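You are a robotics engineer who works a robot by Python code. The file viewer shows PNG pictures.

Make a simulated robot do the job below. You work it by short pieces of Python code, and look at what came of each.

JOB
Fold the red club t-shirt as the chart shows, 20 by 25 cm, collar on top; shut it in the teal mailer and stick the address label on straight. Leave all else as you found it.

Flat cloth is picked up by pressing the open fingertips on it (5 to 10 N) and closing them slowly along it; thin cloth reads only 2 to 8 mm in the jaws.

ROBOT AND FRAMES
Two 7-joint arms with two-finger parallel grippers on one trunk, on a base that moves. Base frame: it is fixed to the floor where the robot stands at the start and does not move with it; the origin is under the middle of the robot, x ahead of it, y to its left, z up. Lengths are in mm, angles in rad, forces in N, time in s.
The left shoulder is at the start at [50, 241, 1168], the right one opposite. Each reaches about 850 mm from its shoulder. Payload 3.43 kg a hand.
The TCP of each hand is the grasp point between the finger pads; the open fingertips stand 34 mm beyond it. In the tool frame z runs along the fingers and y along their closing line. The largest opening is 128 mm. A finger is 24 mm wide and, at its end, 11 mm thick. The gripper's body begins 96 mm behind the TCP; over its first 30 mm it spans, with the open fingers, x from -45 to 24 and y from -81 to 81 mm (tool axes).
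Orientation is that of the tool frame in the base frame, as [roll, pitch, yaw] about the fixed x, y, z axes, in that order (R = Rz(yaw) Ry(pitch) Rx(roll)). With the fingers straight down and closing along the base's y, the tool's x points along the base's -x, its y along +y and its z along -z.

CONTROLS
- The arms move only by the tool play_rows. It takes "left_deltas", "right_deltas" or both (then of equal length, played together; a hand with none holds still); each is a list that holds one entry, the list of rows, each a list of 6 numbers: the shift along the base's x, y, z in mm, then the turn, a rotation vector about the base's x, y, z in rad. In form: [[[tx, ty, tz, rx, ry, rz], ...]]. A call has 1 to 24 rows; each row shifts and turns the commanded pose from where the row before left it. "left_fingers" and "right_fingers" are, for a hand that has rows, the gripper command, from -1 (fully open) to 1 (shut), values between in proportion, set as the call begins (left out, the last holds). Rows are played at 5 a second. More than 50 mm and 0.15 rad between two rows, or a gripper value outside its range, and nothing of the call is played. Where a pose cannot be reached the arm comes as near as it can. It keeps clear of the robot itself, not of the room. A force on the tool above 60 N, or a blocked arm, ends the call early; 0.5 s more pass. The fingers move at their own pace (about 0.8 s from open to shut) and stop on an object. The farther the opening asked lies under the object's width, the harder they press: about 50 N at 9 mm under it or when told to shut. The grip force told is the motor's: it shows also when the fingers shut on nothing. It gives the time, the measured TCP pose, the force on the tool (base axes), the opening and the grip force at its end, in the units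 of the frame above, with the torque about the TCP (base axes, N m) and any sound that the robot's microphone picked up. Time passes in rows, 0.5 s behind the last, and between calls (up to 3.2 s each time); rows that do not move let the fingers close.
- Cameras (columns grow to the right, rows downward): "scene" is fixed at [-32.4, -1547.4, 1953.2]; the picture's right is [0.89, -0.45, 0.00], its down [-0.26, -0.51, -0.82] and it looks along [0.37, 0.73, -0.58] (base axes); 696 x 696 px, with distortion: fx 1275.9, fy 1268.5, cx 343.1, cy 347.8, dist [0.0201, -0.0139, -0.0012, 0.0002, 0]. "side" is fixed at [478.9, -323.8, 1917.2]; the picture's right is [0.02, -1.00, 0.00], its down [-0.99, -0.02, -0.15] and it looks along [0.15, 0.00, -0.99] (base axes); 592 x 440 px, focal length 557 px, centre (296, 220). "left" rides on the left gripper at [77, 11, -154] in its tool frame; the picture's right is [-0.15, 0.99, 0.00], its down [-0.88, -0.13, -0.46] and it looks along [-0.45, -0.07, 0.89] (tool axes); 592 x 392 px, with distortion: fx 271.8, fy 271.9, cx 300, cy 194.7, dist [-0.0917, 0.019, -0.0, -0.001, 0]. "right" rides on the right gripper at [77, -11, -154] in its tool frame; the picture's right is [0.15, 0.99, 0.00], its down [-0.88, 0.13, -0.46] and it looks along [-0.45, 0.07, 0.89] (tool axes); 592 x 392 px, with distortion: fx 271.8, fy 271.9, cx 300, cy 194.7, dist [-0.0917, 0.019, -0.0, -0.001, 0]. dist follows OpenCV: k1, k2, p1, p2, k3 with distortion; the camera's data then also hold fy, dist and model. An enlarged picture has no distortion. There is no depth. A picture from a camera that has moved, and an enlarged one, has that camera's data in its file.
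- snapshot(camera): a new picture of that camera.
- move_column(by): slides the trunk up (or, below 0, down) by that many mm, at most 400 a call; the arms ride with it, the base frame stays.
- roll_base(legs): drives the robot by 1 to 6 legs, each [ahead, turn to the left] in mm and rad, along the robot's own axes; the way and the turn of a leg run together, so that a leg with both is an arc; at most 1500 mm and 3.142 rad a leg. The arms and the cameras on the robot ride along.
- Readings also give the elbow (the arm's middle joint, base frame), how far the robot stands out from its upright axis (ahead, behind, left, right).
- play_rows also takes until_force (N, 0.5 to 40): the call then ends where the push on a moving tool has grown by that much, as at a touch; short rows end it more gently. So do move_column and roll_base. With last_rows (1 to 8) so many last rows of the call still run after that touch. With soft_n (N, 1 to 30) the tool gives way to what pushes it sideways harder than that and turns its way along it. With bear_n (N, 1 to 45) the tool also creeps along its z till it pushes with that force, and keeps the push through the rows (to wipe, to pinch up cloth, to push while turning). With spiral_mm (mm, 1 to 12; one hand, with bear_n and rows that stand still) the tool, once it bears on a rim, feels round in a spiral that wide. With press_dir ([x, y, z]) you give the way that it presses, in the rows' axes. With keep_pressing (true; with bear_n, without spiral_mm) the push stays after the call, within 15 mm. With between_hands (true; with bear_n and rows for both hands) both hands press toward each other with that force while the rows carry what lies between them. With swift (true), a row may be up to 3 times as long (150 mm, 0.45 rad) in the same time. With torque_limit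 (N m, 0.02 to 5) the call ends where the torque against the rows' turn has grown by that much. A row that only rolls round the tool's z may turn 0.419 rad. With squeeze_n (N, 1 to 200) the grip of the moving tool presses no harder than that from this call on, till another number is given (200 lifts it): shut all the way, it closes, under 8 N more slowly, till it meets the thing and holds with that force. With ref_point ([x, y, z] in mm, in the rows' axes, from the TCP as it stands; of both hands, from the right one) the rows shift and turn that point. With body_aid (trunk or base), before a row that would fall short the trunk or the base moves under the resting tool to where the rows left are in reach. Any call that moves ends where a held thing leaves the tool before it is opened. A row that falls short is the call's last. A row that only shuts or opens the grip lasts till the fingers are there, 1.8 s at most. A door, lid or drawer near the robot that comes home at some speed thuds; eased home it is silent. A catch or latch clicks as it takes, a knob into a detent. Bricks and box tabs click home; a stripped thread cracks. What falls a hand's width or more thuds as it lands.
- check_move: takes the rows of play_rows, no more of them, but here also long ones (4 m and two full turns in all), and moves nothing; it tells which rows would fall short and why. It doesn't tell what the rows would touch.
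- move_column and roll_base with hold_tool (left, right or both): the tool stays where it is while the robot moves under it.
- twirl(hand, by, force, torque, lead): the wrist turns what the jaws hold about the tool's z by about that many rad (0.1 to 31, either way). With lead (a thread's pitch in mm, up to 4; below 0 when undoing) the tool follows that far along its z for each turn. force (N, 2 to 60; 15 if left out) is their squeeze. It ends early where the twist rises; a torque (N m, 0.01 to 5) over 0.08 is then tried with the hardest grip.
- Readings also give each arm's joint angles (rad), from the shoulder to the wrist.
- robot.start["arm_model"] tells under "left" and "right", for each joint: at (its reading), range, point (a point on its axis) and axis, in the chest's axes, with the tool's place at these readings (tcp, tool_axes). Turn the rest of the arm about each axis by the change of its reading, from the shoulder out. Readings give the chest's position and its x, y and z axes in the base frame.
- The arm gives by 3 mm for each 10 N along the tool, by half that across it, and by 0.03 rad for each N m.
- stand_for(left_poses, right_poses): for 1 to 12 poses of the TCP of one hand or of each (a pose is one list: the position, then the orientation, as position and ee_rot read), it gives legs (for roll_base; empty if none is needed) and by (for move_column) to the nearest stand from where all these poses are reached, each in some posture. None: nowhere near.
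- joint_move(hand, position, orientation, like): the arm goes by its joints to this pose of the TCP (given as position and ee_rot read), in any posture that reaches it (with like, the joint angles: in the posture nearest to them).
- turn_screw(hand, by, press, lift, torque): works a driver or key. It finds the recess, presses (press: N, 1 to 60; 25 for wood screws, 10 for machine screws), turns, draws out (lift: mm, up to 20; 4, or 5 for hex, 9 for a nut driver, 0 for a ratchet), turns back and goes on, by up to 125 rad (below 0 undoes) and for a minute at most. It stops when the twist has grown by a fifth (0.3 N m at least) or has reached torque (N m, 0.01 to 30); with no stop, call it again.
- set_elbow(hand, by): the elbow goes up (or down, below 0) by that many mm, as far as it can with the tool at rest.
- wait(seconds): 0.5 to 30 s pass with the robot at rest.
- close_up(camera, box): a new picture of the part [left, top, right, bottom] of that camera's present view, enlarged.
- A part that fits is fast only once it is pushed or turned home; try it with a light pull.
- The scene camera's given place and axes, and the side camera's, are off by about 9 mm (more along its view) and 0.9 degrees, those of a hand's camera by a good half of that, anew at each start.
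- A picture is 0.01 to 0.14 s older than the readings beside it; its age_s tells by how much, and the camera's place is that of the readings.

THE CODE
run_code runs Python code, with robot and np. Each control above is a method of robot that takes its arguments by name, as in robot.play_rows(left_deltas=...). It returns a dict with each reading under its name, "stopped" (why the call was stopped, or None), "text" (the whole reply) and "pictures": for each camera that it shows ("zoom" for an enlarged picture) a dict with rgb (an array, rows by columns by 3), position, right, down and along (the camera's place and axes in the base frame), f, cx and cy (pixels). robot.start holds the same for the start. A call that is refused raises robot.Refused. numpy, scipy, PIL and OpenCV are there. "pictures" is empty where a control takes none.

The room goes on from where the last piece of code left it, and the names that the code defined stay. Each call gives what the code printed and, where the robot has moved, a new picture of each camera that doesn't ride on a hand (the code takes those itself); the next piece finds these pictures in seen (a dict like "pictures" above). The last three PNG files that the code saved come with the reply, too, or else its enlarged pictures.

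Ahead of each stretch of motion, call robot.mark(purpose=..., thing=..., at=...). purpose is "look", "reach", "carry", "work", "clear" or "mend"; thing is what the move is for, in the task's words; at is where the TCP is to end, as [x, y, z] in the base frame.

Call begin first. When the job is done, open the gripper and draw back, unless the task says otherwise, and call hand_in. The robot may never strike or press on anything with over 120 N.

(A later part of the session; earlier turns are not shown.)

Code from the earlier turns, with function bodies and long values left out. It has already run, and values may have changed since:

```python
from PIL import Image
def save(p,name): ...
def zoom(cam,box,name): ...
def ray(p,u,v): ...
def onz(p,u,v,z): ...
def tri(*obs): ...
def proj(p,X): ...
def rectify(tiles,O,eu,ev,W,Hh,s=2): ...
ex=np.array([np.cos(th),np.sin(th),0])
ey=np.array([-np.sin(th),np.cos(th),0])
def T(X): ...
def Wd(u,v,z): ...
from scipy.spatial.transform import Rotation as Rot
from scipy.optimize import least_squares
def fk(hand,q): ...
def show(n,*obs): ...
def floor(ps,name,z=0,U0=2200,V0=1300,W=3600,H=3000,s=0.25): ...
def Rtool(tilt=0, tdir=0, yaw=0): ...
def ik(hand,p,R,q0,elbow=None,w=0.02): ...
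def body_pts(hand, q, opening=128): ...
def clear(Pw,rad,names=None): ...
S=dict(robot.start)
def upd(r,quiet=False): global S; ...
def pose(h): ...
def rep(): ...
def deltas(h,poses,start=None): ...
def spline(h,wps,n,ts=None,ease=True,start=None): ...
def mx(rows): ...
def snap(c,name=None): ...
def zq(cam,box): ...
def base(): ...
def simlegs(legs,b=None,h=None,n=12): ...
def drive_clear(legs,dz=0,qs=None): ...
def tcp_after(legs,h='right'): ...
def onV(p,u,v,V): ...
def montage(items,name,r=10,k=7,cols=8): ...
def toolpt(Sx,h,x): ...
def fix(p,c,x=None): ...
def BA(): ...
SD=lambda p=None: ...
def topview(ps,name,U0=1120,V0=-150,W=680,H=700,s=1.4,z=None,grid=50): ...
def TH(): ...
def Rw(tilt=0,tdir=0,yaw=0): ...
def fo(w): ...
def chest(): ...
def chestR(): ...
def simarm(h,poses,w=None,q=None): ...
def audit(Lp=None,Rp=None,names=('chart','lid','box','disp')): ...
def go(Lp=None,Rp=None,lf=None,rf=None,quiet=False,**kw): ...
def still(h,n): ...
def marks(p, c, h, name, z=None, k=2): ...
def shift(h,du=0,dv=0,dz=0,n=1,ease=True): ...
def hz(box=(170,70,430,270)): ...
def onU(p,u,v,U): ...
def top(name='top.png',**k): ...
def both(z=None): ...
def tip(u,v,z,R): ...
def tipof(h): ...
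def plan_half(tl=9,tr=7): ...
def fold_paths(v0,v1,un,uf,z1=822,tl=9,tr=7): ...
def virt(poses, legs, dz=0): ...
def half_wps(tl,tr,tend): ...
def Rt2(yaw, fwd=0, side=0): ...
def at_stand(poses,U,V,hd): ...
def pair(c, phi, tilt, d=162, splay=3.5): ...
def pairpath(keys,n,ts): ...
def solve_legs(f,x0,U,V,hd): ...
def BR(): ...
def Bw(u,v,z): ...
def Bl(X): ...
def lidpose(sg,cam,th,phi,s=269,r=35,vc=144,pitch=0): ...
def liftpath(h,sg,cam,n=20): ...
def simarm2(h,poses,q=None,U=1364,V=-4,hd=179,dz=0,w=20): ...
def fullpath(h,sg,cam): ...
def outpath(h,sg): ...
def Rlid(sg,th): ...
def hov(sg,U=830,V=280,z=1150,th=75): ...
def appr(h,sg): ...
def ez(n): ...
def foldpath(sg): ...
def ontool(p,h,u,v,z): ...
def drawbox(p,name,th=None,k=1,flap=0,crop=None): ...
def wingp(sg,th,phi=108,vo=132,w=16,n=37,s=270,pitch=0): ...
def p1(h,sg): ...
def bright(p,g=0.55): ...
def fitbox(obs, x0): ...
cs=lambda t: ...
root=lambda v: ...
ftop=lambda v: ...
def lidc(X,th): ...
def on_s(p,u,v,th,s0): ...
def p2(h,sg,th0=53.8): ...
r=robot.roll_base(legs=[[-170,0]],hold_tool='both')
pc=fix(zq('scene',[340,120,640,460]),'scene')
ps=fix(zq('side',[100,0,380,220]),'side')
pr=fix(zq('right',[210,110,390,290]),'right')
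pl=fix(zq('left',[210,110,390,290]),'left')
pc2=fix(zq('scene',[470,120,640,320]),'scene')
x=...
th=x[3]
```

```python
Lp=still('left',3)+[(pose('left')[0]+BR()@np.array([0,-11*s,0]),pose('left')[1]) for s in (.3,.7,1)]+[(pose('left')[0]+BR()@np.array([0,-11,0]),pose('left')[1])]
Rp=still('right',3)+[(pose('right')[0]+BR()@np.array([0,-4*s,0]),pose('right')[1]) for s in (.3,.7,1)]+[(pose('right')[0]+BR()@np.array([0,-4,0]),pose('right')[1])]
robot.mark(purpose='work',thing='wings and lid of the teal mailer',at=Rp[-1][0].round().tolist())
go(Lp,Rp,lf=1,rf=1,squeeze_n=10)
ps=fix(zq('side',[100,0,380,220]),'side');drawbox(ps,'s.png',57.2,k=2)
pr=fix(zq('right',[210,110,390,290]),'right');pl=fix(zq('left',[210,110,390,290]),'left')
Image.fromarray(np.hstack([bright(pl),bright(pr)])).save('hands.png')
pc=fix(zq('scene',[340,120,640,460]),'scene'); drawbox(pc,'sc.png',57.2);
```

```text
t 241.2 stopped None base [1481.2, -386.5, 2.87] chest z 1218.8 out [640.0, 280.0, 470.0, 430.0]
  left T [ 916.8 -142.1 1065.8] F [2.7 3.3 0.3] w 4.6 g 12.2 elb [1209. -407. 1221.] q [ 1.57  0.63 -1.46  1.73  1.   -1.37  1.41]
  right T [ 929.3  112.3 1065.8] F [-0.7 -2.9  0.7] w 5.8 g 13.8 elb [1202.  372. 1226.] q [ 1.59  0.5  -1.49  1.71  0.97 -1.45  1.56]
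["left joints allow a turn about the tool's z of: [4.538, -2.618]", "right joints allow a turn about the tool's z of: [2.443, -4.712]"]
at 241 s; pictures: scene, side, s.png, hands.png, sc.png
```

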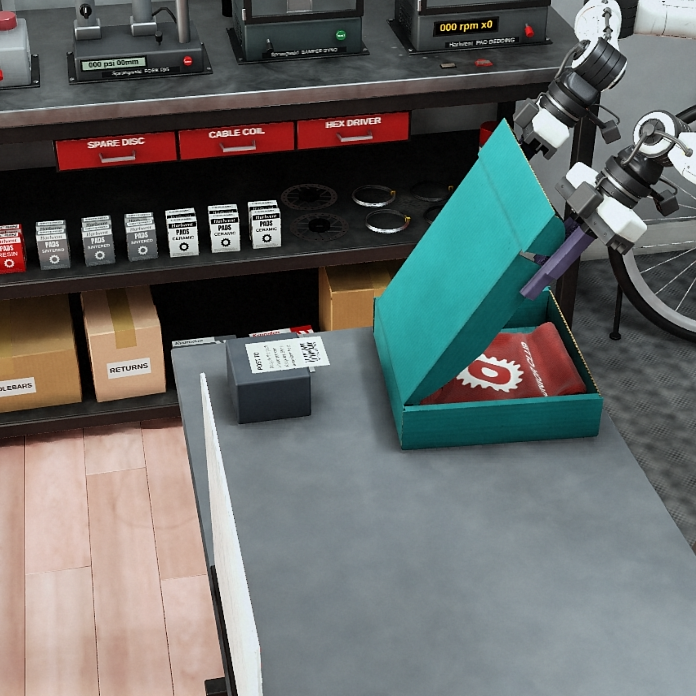

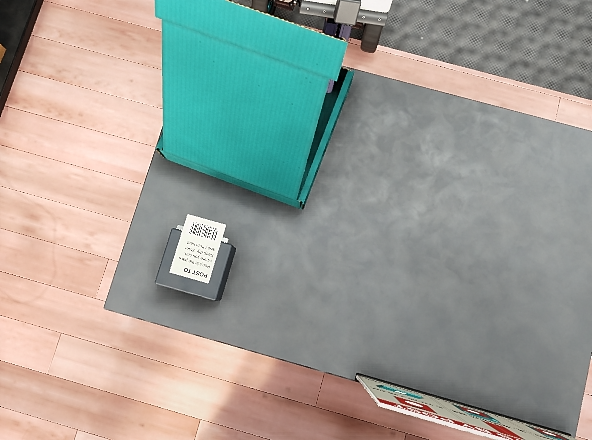

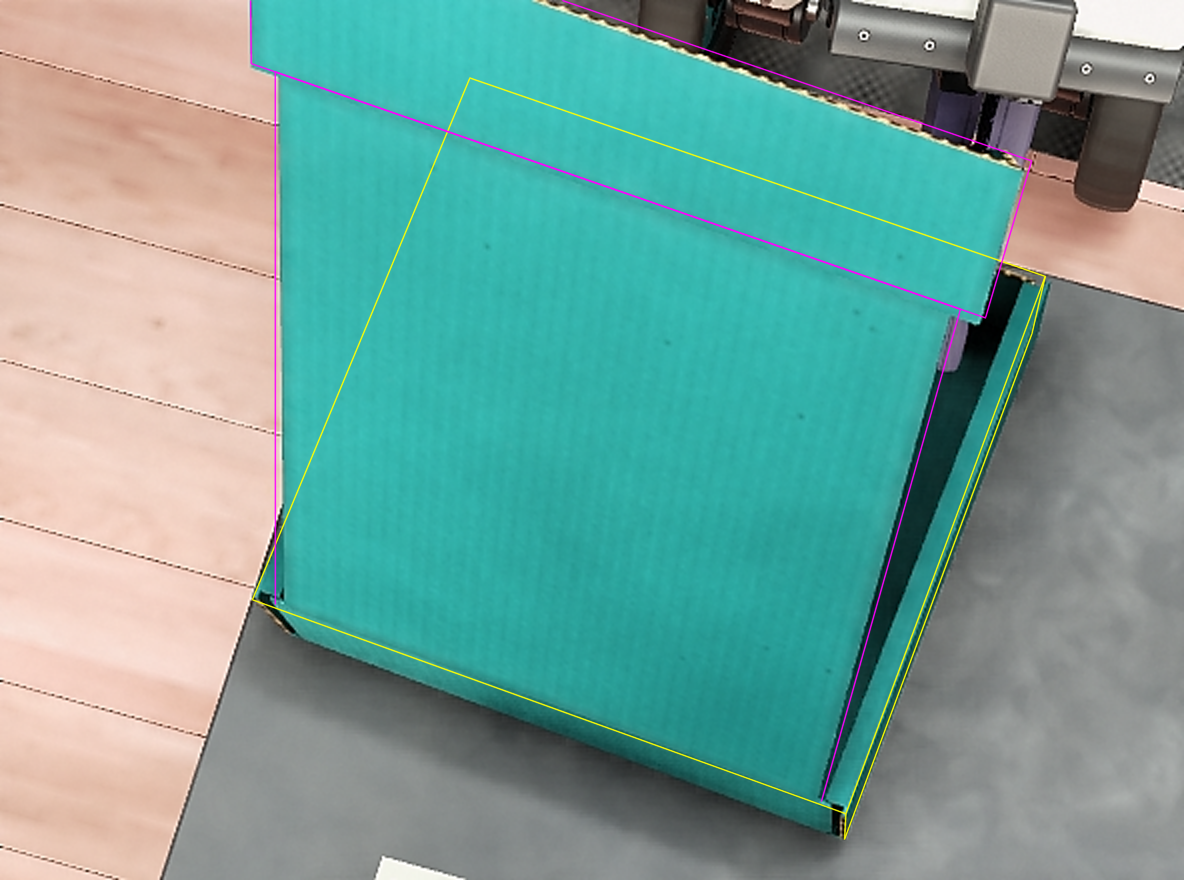

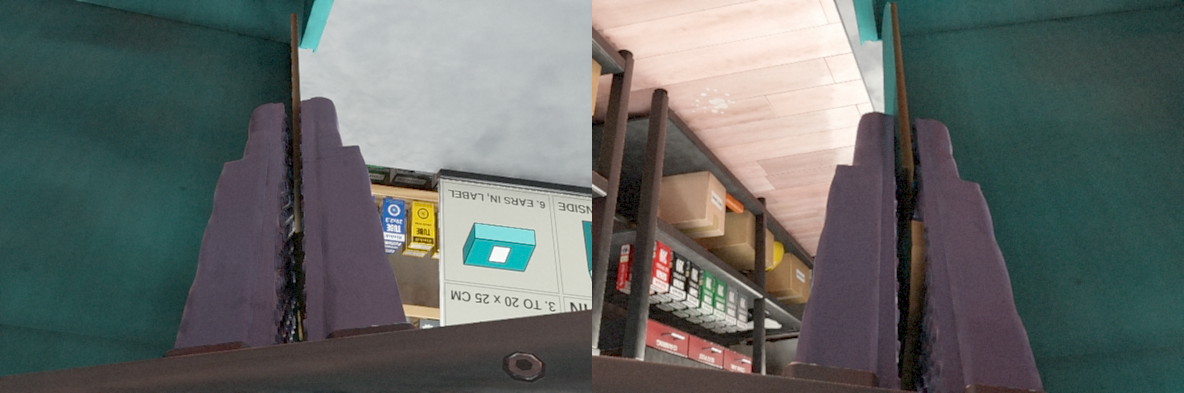

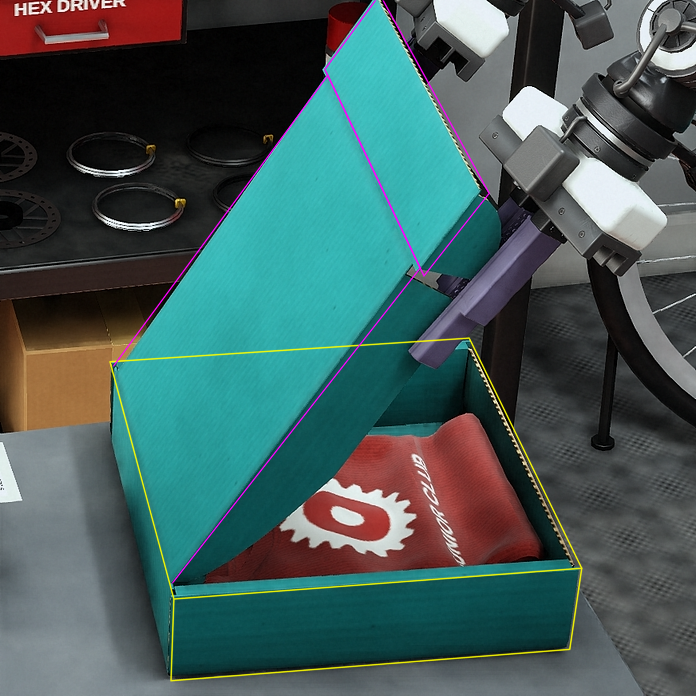

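```python
def lidT(H,yaw,th):
    Rb=np.array([ex,ey,[0,0,1.]]).T@Rot.from_euler('z',yaw,degrees=True).as_matrix()
    return Wd(*H),Rb@Rot.from_euler('y',-th,degrees=True).as_matrix()
H0b=np.array([747.5,-3.5,875.]);y0=-5.4;t0=57.3
H1b=np.array([728,-3,875.]);y1=-1.5;t1=17
def ride(h,keys):
    o,Rl=lidT(*keys[0]);p,R=pose(h);pl_=Rl.T@(p-o);Rl_=Rl.T@R
    return [(o2+R2@pl_,R2@Rl_) for o2,R2 in (lidT(*k) for k in keys[1:])]
keys=[(H0b,y0,t0)]
for s in ez(15):
    b=np.clip((s-0.25)/0.75,0,1);b=b*b*(3-2*b)
    keys.append((H0b+(H1b-H0b)*b,y0+(y1-y0)*b,t0+(t1-t0)*s))
Lp=ride('left',keys);Rp=ride('right',keys)
audit(Lp,Rp,('table',))
robot.mark(purpose='work',thing='lid of the teal mailer',at=Rp[-1][0].round().tolist())
go(Lp,Rp)
BX=dict(H=H1b.copy(),yaw=y1)
ps=fix(zq('side',[100,0,380,220]),'side');drawbox(ps,'s.png',t1,k=2)
pr=fix(zq('right',[150,0,450,290]),'right');pl=fix(zq('left',[150,0,450,290]),'left')
Image.fromarray(np.hstack([bright(pl),bright(pr)])).save('hands.png')
pc=fix(zq('scene',[360,200,660,470]),'scene'); drawbox(pc,'sc.png',t1);
```

```text
left err 0.0 {'table': 83} qend [ 0.99  0.62 -1.83  1.9  -0.51 -1.44  2.25] step (np.float64(14.7), np.float64(0.058))
right err 0.0 {'table': 91} qend [ 1.14  0.54 -1.98  1.89 -0.42 -1.47  2.27] step (np.float64(13.5), np.float64(0.058))
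arm-arm 83
every row is in reach
t 244.5 stopped None base [1481.2, -386.5, 2.87] chest z 1218.2 out [580.0, 280.0, 470.0, 460.0]
  left T [ 986.3 -132.7  903.4] F [1.5 1.2 0.5] w 4.6 g 12.7 elb [1254. -405. 1067.] q [ 0.98  0.62 -1.83  1.9  -0.52 -1.44  2.24]
  right T [983.9 123.5 909.7] F [ 0.9 -4.2  0.4] w 6.5 g 12.4 elb [1240.  388. 1093.] q [ 1.12  0.55 -1.97  1.88 -0.44 -1.47  2.27]
["left joints allow a turn about the tool's z of: [5.76, -1.745]", "right joints allow a turn about the tool's z of: [1.92, -5.76]"]
at 244 s; pictures: scene, side, s.png, hands.png, sc.png
```

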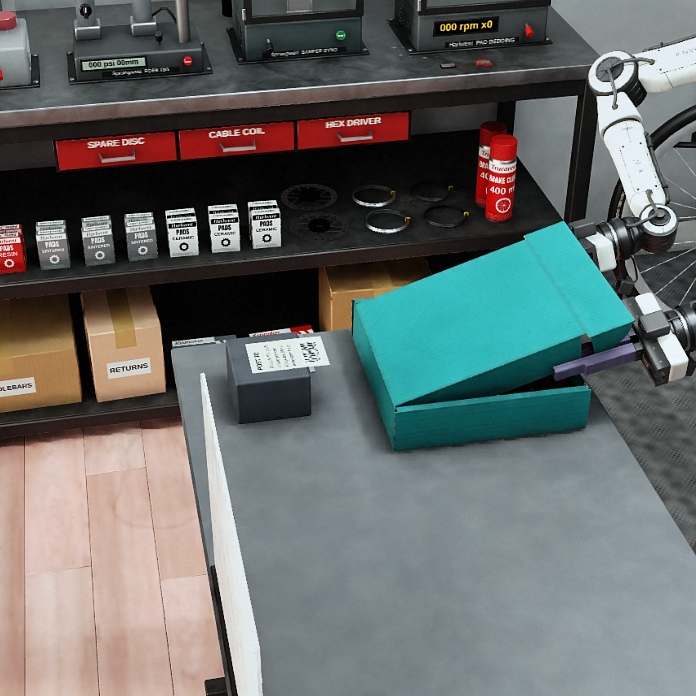

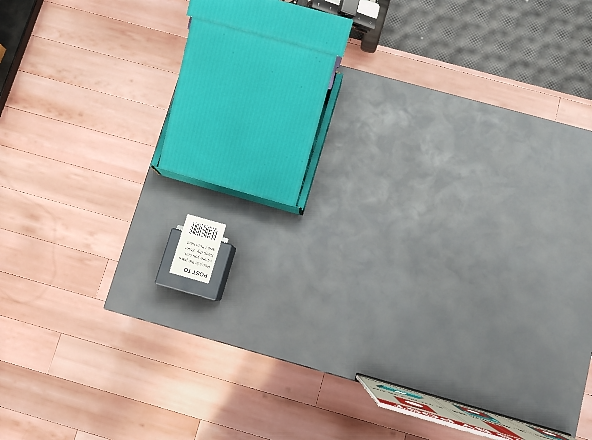

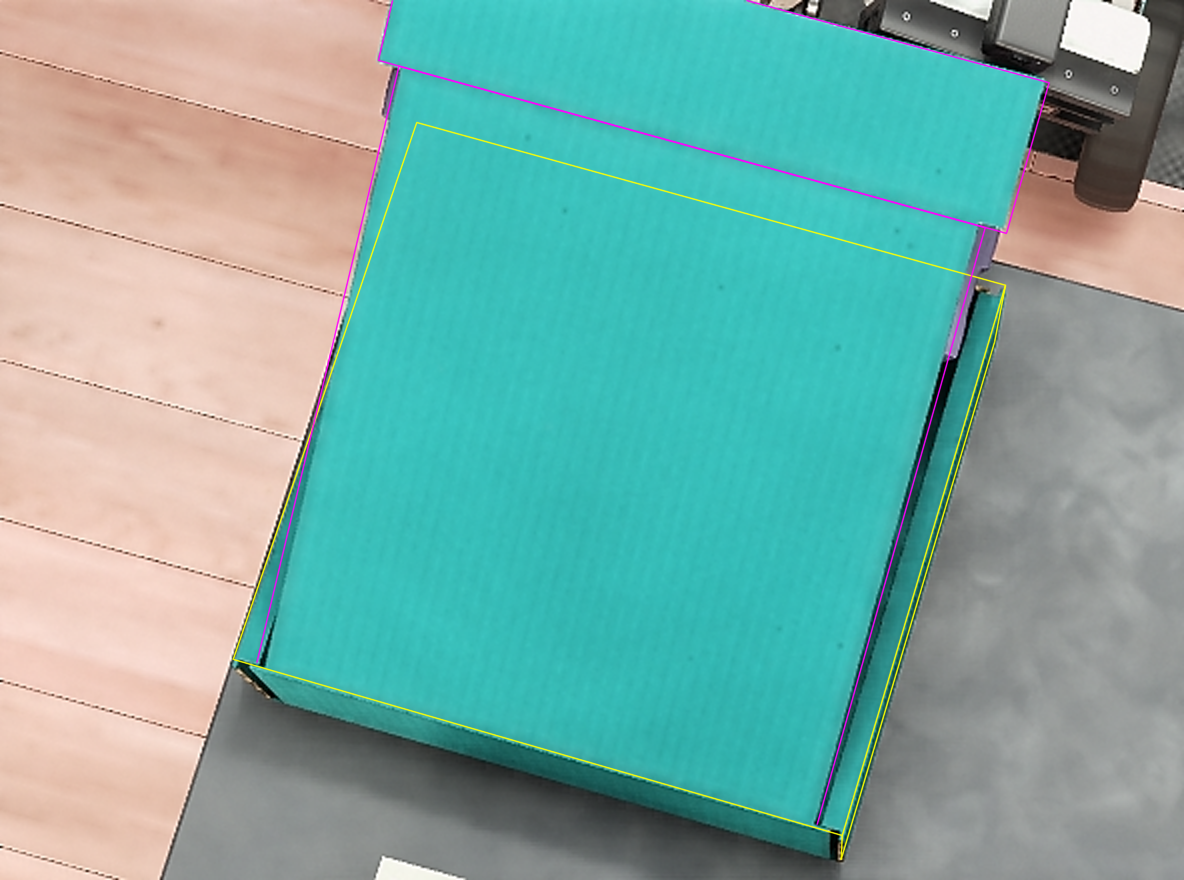

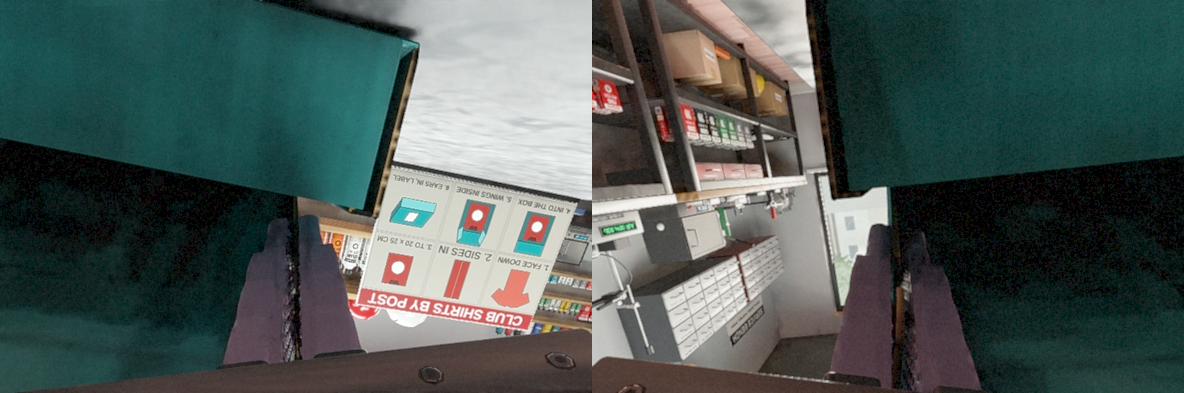

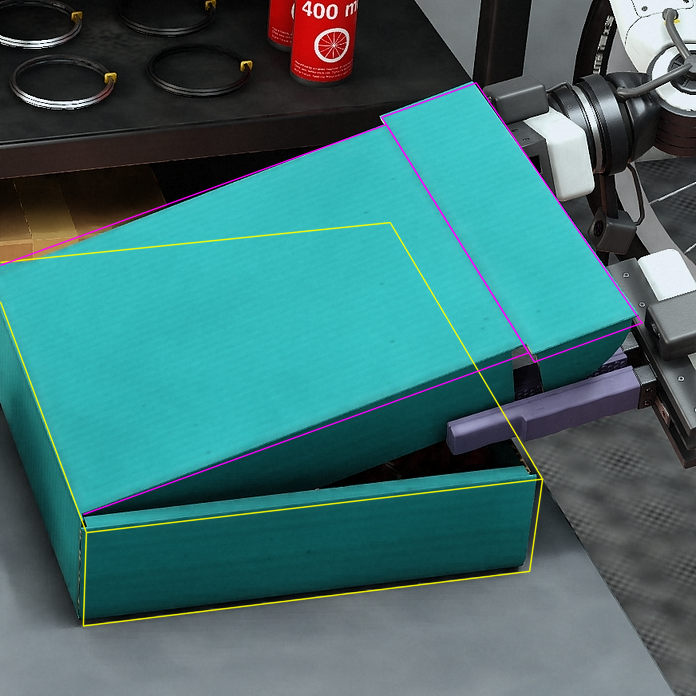

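```python
zl=fix(zq('left',[280,10,400,180]),'left');zr=fix(zq('right',[200,0,320,170]),'right')
Image.fromarray(bright(zl,.5)).save('l.png');Image.fromarray(bright(zr,.5)).save('r.png')
zc=fix(zq('scene',[530,300,660,440]),'scene');Image.fromarray(bright(zc,.7)).save('sc2.png')
```

```text
at 244 s; pictures: l.png, r.png, sc2.png
```

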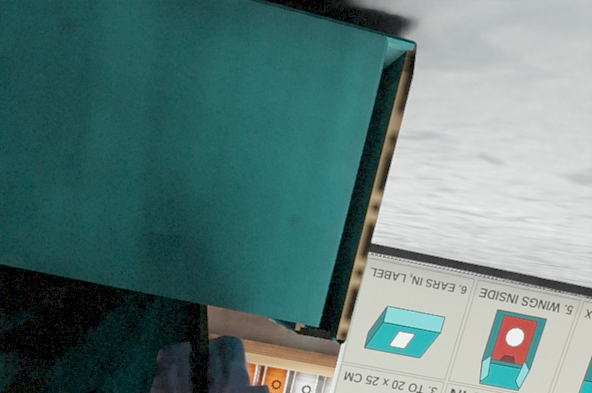

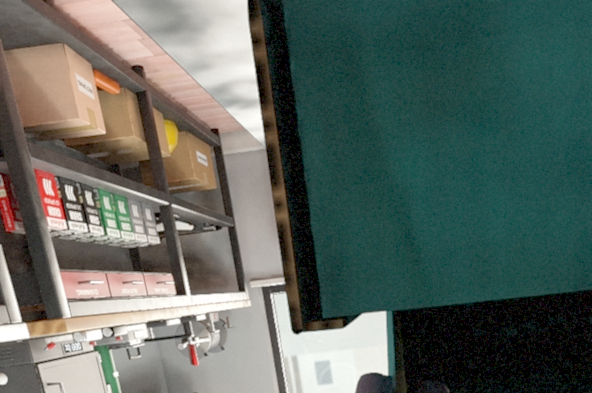

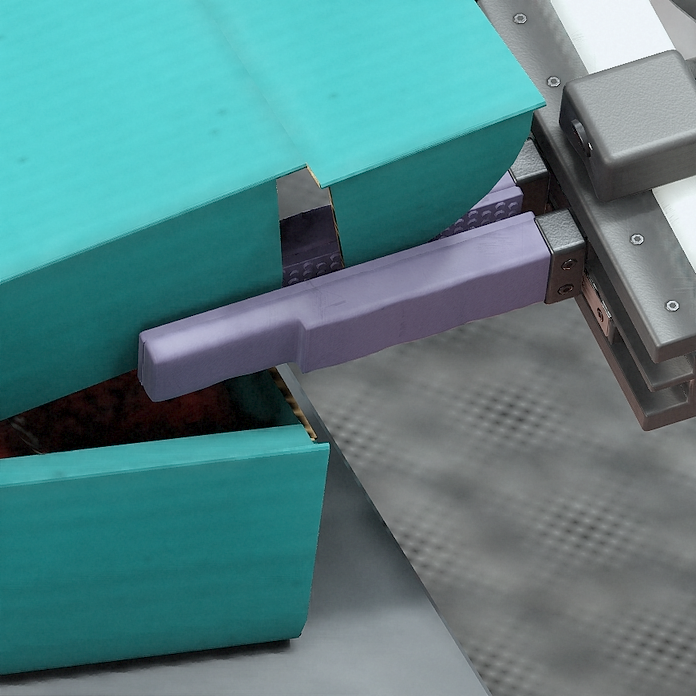

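```python
Xt=show('L outer top',(zl,343,343),(zc,328,444));Xb=show('L outer bottom',(zl,416,44),(zc,301,636))
print(Bl(Xt),Bl(Xb))
X=show('L frontwall top corner',(zl,321,326),(zc,316,441));print(Bl(X))
def on_u(p,u,v,u0):
    o,r=ray(p,u,v);a=BR()[:,0];t=(u0-(o-Bw(0,0,0))@a)/(r@a);return Bl(o+t*r)
for u0 in (281,284):
  print(u0)
  for n,p,u,v in (('L wall out',zl,379,200),('L wall in',zl,368,198),('L front end',zl,349,193),('L top out',zl,344,342),('L top in',zl,336,340),('L front top',zl,321,326),('L bot in',zl,407,50),('L front bot',zl,386,40),
                ('R wall out',zr,272,200),('R wall in',zr,286,199),('R front end',zr,307,197),('R top out',zr,293,332),('R top in',zr,304,325),('R front top',zr,323,317)):
    print('  ',n,on_u(p,u,v,u0))
print('ear root L',lidc(onV(zc,328,188,T(Bw(280,-149,0))[1]),17),lidc(onV(zc,546,106,T(Bw(340,-149,0))[1]),17))
```

```text
L outer top [1005.49 -161.79  875.08] [1.2, 1.2]
L outer bottom [1003.84 -163.1   806.61] [1.9, 1.9]
[ 281.6 -151.5    0.1] [ 279.9 -152.8  -68.4]
L frontwall top corner [1004.63 -155.58  871.91] [1.3, 1.3]
[ 280.5 -145.3   -3.1]
281
   L wall out [ 281.  -151.1  -33.4]
   L wall in [ 281.  -148.3  -33.4]
   L front end [ 281.  -143.6  -33.6]
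   L top out [ 281.  -151.     0.7]
   L top in [ 281.  -148.8    0.6]
   L front top [ 281.  -144.2   -2.1]
   L bot in [ 281.  -149.2  -65. ]
   L front bot [ 281.  -143.9  -65.9]
   R wall out [281.  152.  -32.2]
   R wall in [281. 149. -32.]
   R front end [281.  144.5 -31.9]
   R top out [281.  152.   -4.5]
   R top in [281.  149.3  -5.7]
   R front top [281.  144.8  -6.9]
284
   L wall out [ 284. -150.  -33.]
   L wall in [ 284.  -147.4  -32.9]
   L front end [ 284.  -142.7  -33.1]
   L top out [ 284.  -149.9    0.5]
   L top in [ 284.  -147.8    0.4]
   L front top [ 284.  -143.3   -2.3]
   L bot in [ 284.  -148.2  -63.9]
   L front bot [ 284.  -143.1  -64.8]
   R wall out [284.  151.4 -31.7]
   R wall in [284.  148.5 -31.6]
   R front end [284.  144.1 -31.4]
   R top out [284.  151.5  -4.6]
   R top in [284.  148.8  -5.8]
   R front top [284.  144.4  -7. ]
ear root L [ 286.1 -149.2   -3.8] [ 351.  -149.1   -4.8]
at 244 s; pictures: none, as the robot has not moved
```

```python
BX=dict(H=np.array([724.5,-2.8,875.]),yaw=-1.5)
LS=287.
def earpose(sg,th,psi=0,a=23,n=40,pitch=20,v=146.4,phi=90):
    c,s=cs(th);O=np.array([LS*c,sg*v,LS*s]);c2,s2=cs(th-psi)
    A=np.array([c2,0,s2]);N=np.array([s2,0,-c2]);w=np.array([0,sg,0])*cs(phi)[0]+N*cs(phi)[1]
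    tp=O+a*A+n*N;cp,sp=cs(pitch);z=-A*cp+w*sp;x=w*cp+A*sp
    R=BR()@np.array([x,np.cross(z,x),z]).T
    return Bw(*tp)-34*R[:,2],R
def fingerpts(p,R,w):
    return np.array([p+R@[x*(12 if z>-5 else 14),s*(w/2+y*(11 if z>-5 else 22)),z] for s in (-1,1) for x in (-1,1) for y in (0,1) for z in np.linspace(-96,34,27)])
def flapclear(P,th,w):
    o=[]
    for p,R in P:
        Q=np.array([lidc(q,th) for q in fingerpts(p,R,w)]);m=(Q[:,0]<356)&(abs(Q[:,1])<149)
        B=np.array([Bl(q) for q in fingerpts(p,R,w)]);m2=(B[:,0]<284)&(abs(B[:,1])<153)
        o.append((round(Q[m,2].min()),round(B[m2,2].min()+2) if m2.any() else None))
    return o
print([lidc(pose(h)[0]+34*pose(h)[1][:,2],17) for h in ('left','right')])
Lp=still('left',2)+spline('left',[earpose(-1,17,0,a=-30,n=43,pitch=-2,v=138,phi=100),earpose(-1,17,0,a=10,n=42,pitch=8,v=145,phi=93),earpose(-1,17)],9)
print(flapclear(Lp,17,36))
audit(Lp,None,('table',))
```

```text
[array([ 228. , -124.2,   47.3]), array([221.1, 132.6,  38.4])]
[(24, 3), (24, 3), (24, 7), (24, 14), (24, 20), (22, 31), (20, 57), (18, None), (14, None), (12, None), (10, None)]
left err 0.0 {'table': 83} qend [ 1.27  0.83 -1.79  2.34  0.18 -1.46  1.7 ] step (np.float64(17.0), np.float64(0.09))
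every row is in reach
at 244 s; pictures: scene, side
```

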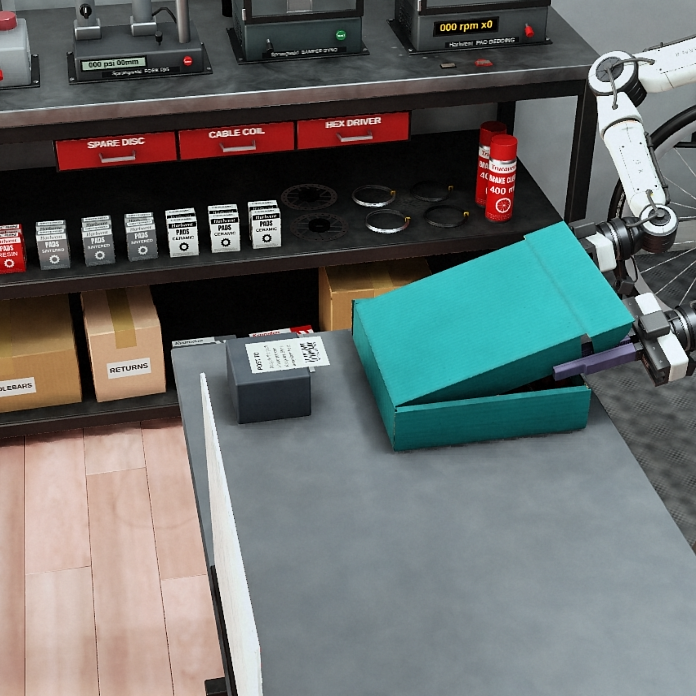

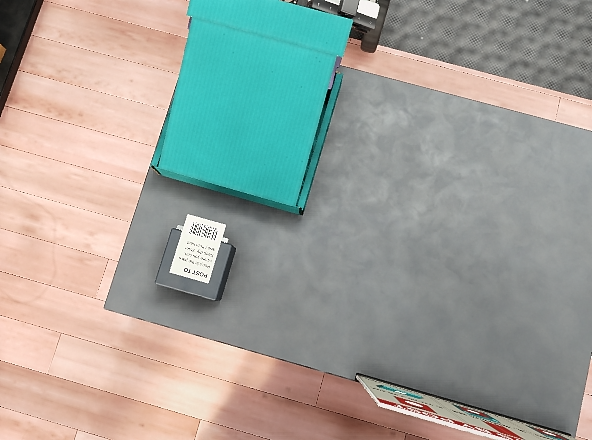

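```python
p,R=pose('left');st=(p+[0,0,4],R)
Lp=[(p,R),st]+spline('left',[earpose(-1,17,0,a=-30,n=42,pitch=-2,v=138,phi=100),earpose(-1,17,0,a=10,n=42,pitch=8,v=145,phi=93),earpose(-1,17)],9,start=st)
robot.mark(purpose='reach',thing='left ear of the teal mailer',at=Lp[-1][0].round().tolist())
go(Lp,None,lf=fo(34))
ps=fix(zq('side',[100,0,380,220]),'side');drawbox(ps,'s.png',17,k=2)
pl=fix(zq('left',[180,60,420,290]),'left');Image.fromarray(bright(pl)).save('l.png')
pc=fix(zq('scene',[360,200,660,470]),'scene'); drawbox(pc,'sc.png',17);
```

```text
t 247.8 stopped None base [1481.2, -386.5, 2.87] chest z 1219.8 out [580.0, 280.0, 520.0, 460.0]
  left T [1055.8 -158.6  947.5] F [-0.5  0.5  0.3] w 33.6 g 0.1 elb [1260. -458. 1149.] q [ 1.27  0.83 -1.79  2.33  0.18 -1.45  1.7 ]
  right T [984.5 123.4 909.7] F [ 3.  -2.4 -0.6] w 5.5 g 8.2 elb [1242.  389. 1095.] q [ 1.13  0.56 -1.98  1.89 -0.45 -1.45  2.28]
["left joints allow a turn about the tool's z of: [5.411, -2.793]"]
at 248 s; pictures: scene, side, s.png, l.png, sc.png
```

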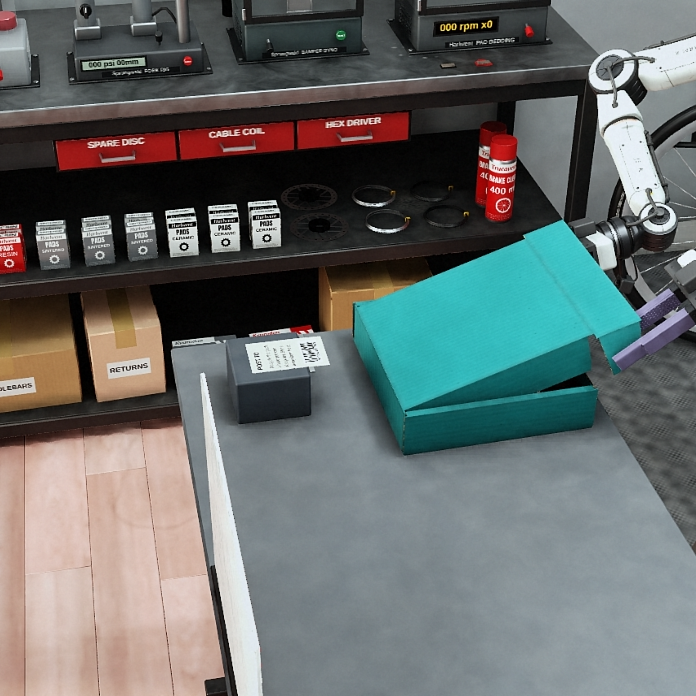

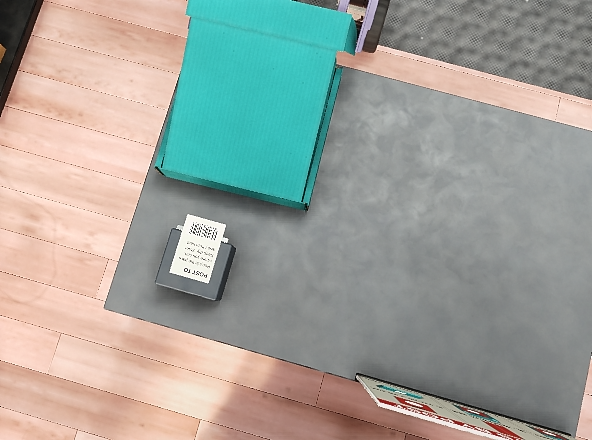

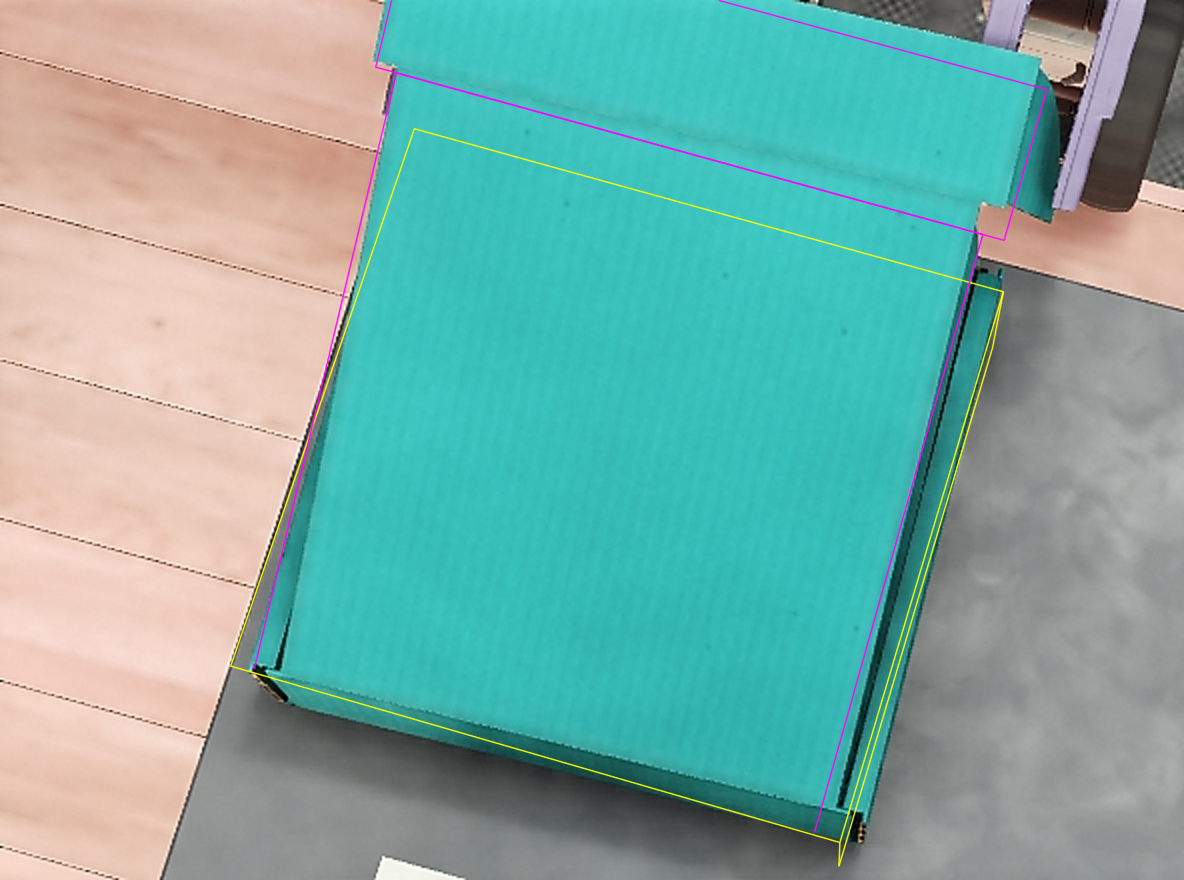

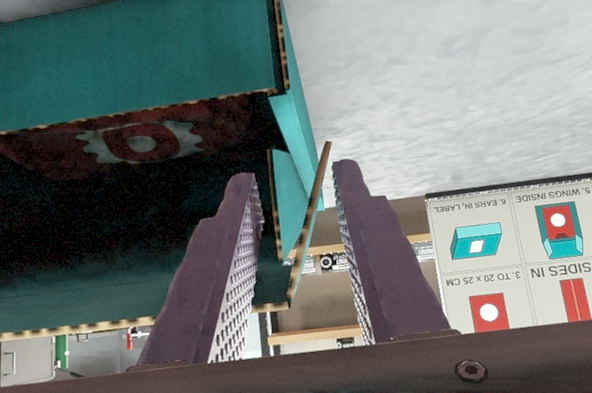

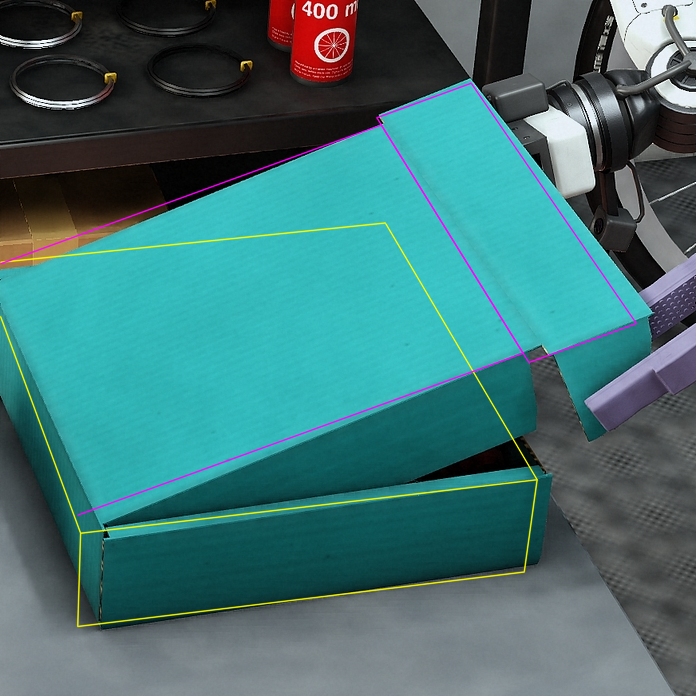

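```python
def BR():
    return np.array([ex,ey,[0,0,1.]]).T@Rot.from_euler('ZYX',[BX['yaw'],BX.get('pitch',0),BX.get('roll',0)],degrees=True).as_matrix()
def fit6(obs,x0,w=(1e-3,1e-3,1e-3,1e-3,1e-3,0.2,0.5,0.5)):
    def st(x):
        BX.update(H=np.array([x[0],x[1],875+x[5]]),yaw=x[2],roll=x[6],pitch=x[7])
    def res(x):
        st(x);o=[]
        for p,u,v,f in obs:
            X=Bw(*(f(x[3],x[4]) if callable(f) else f));d=np.linalg.norm(X-p['position'])/p['f']
            o+=list((proj(p,X)-[u,v])*d*(1.5 if d<0.5 else 1))
        return np.r_[o,np.array(w)*(x-np.array(list(x0)+[0,0,0]))]
    s=least_squares(res,list(x0)+[0,0,0]);r=res(s.x);print('U,V,yaw,th,flap,dz,roll,pitch',s.x.round(1),'res',r[:-8].round(1));return s.x
root=lambda v:(lambda th,fl:(288*cs(th)[0],v,288*cs(th)[1]))
ftop=lambda v:(lambda th,fl:(285*cs(th)[0]+68*cs(th-fl)[0],v,285*cs(th)[1]+68*cs(th-fl)[1]))
FO=284.5
x=fit6([(pc,103,538,(-1,-151.6,-3)),(pc,101,629,(-1,-151.6,-75)),(pc,551,476,(FO,-151.6,-3)),(pc,542,563,(FO,-151.6,-75)),
 (ps,501,135,(FO,-151.6,-3)),(ps,125,335,(-1,151.6,-3)),(ps,187,32,root(148)),(ps,504,103,root(-148)),(pc,550,349,root(-148)),(pc,377,116,root(148)),(pc,650,316,ftop(-148)),(pc,470,79,ftop(148)),(ps,519,29,ftop(-148)),
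 (pl,288,89,(FO,-151.6,-3)),(pl,290,310,ftop(-147))],[730,-8,2,17,0])
th=x[3]
for h in ('left','right'): print(h,lidc(pose(h)[0]+34*pose(h)[1][:,2],th))
q=on_s(pl,329,142,th,289);print('L ear tip',q,90+np.degrees(np.arctan2(146.4-abs(q[1]),q[2])))
drawbox(pl,'l.png',th,k=2);
```

```text
U,V,yaw,th,flap,dz,roll,pitch [730.  -12.6   0.9  17.4   0.6  -1.1  -0.3  -0.1] res [ 0.1  0.1 -0.5  1.8 -0.1 -2.3 -2.4  1.1 -0.4 -0.7  0.6  1.5  0.6 -2.2 -2.4 -0.9 -0.1  1.2  1.9 -1.   0.4 -2.8 -0.9  0.6 -0.   0.1  2.2 -0.4  0.5
 -1.3]
left [ 298.5 -150.2   39.2]
right [221.9 132.3  38.9]
L ear tip [ 289.  -166.5   57.9] 70.85554218880334
at 248 s; pictures: l.png
```

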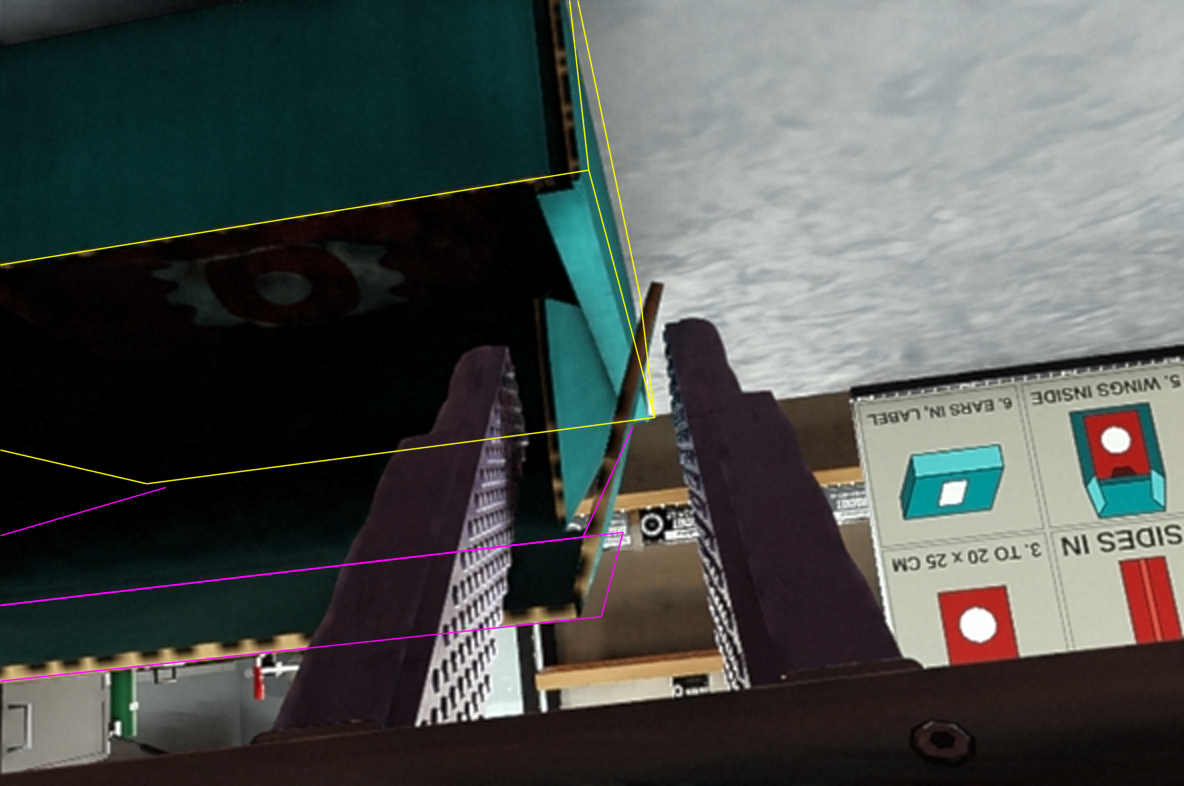

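```python
LS=284.5
BX.update(roll=0,pitch=0,H=np.array([730,-12.3,874.]))
tgt=earpose(-1,17.4,0,a=25,n=39,pitch=20)
Lp=spline('left',[tgt],3)+[tgt]
robot.mark(purpose='reach',thing='left ear of the teal mailer',at=tgt[0].round().tolist())
go(Lp,None,quiet=True)
go(still('left',3),None,lf=1,squeeze_n=20)
ps=fix(zq('side',[100,0,380,220]),'side');drawbox(ps,'s.png',17.4,k=2)
pl=fix(zq('left',[200,30,400,270]),'left');Image.fromarray(bright(pl)).save('l.png')
pc=fix(zq('scene',[380,200,680,470]),'scene'); drawbox(pc,'sc.png',17.4);
```

```text
t 251.2 stopped None base [1481.2, -386.5, 2.87] chest z 1219.8 out [580.0, 280.0, 510.0, 460.0]
  left T [1065.8 -153.7  950.3] F [-0.9  0.5  0.4] w 2.2 g 21.6 elb [1251. -447. 1144.] q [ 1.25  0.79 -1.77  2.35  0.2  -1.55  1.73]
  right T [984.6 123.3 909.7] F [ 3.2 -3.2 -0.7] w 5.7 g 9.2 elb [1242.  389. 1095.] q [ 1.13  0.56 -1.98  1.89 -0.45 -1.45  2.28]
["left joints allow a turn about the tool's z of: [5.411, -2.618]"]
at 251 s; pictures: scene, side, s.png, l.png, sc.png
```

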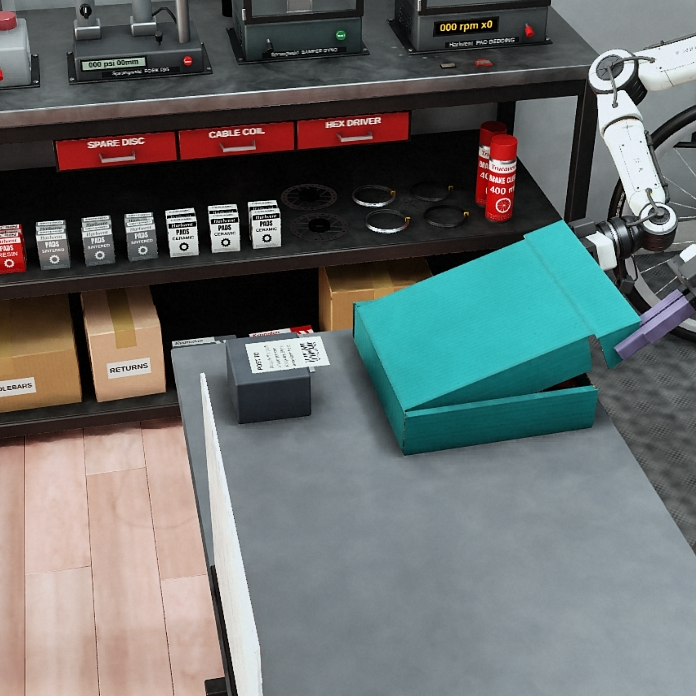

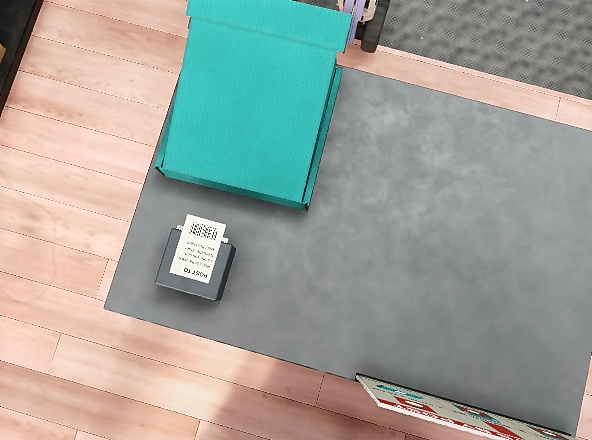

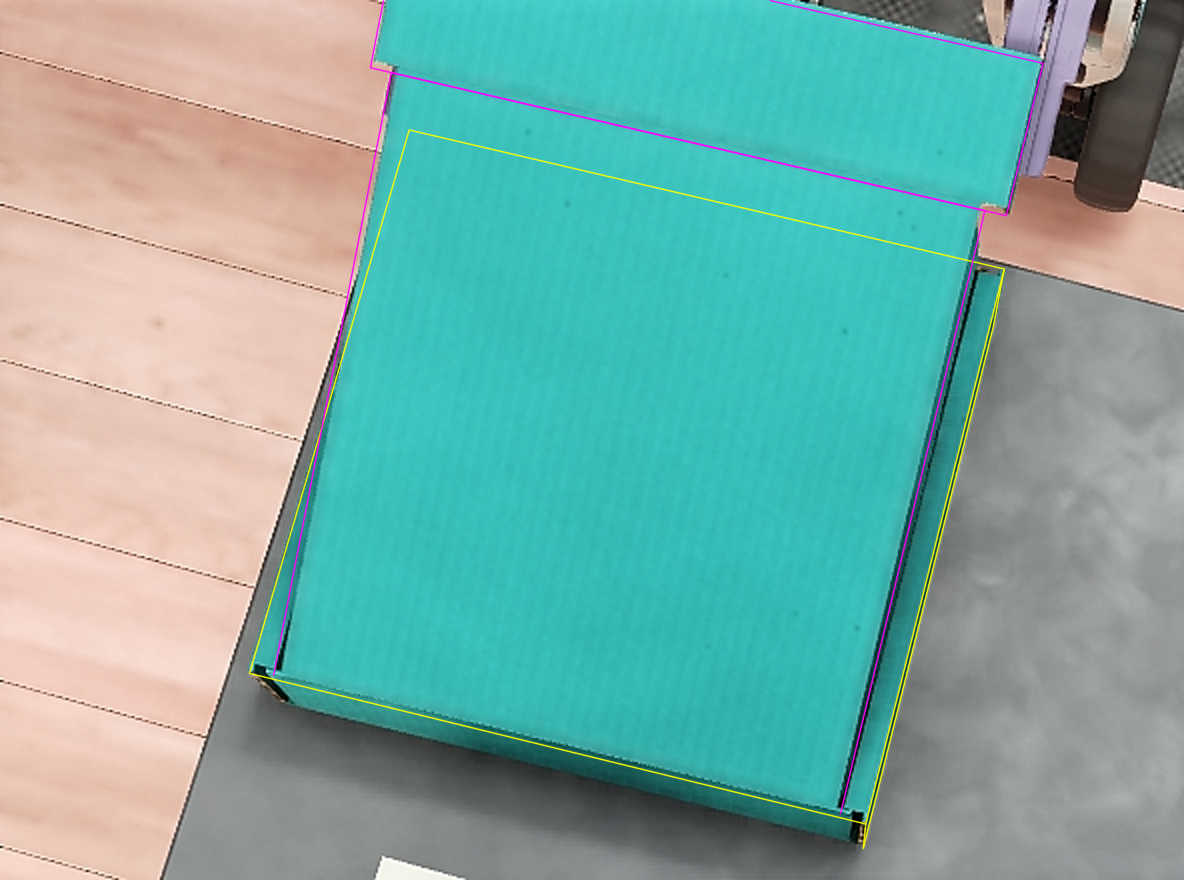

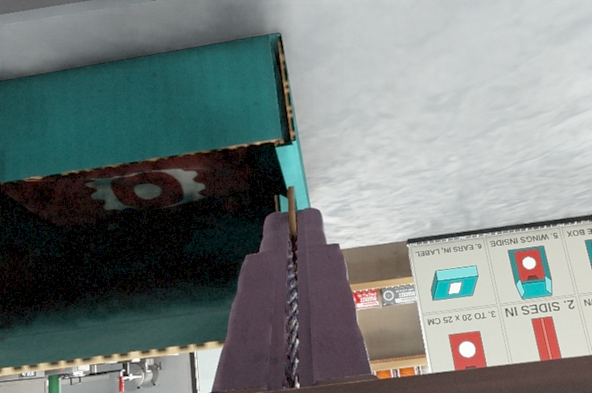

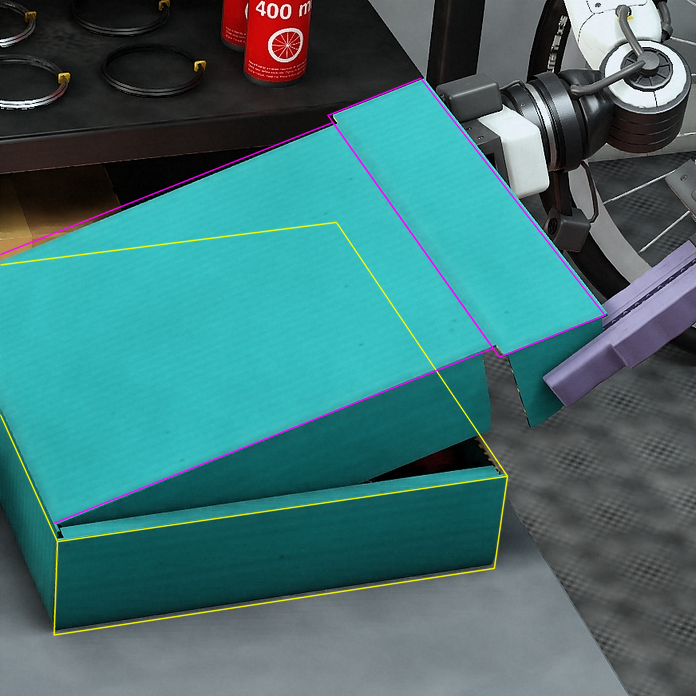

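```python
p,R=pose('right')
Rp=[(p,R)]+spline('right',[earpose(1,17.4,0,a=-56,n=39,pitch=-4,v=143,phi=102),earpose(1,17.4,0,a=-15,n=40,pitch=2,v=150,phi=94),earpose(1,17.4,0,a=15,n=40,pitch=12,v=148,phi=90),earpose(1,17.4,0,a=25,n=39,pitch=20)],11,ts=[.25,.55,.8,1])
print(flapclear(Rp,17.4,46));audit(None,Rp,('table',))
robot.mark(purpose='reach',thing='right ear of the teal mailer',at=Rp[-1][0].round().tolist())
go(None,Rp,rf=fo(46))
ps=fix(zq('side',[100,0,380,220]),'side');drawbox(ps,'s.png',17.4,k=2)
pl=fix(zq('left',[200,30,400,270]),'left');pr=fix(zq('right',[200,30,400,270]),'right');Image.fromarray(np.hstack([bright(pl),bright(pr)])).save('hands.png')
pc=fix(zq('scene',[380,200,680,470]),'scene'); drawbox(pc,'sc.png',17.4);
```

```text
[(17, 13), (18, 21), (18, 25), (18, 26), (20, 27), (21, 31), (20, 35), (16, 61), (14, None), (12, None), (9, None), (9, None)]
right err 0.0 {'table': 90} qend [ 1.41  0.72 -1.92  2.31  0.24 -1.47  1.8 ] step (np.float64(17.8), np.float64(0.085))
every row is in reach
t 254.7 stopped None base [1481.2, -386.5, 2.87] chest z 1218.8 out [500.0, 280.0, 510.0, 500.0]
  left T [1066.  -153.2  950.3] F [-0.7 -0.2  0.4] w 2.2 g 21.5 elb [1251. -447. 1143.] q [ 1.26  0.78 -1.77  2.35  0.2  -1.56  1.72]
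  right T [1061.6  139.3  950.4] F [ 2.5 -0.4  0.4] w 45.8 g 0.1 elb [1245.  433. 1171.] q [ 1.4   0.73 -1.91  2.32  0.23 -1.48  1.8 ]
["right joints allow a turn about the tool's z of: [2.618, -5.411]"]
at 255 s; pictures: scene, side, s.png, hands.png, sc.png
```

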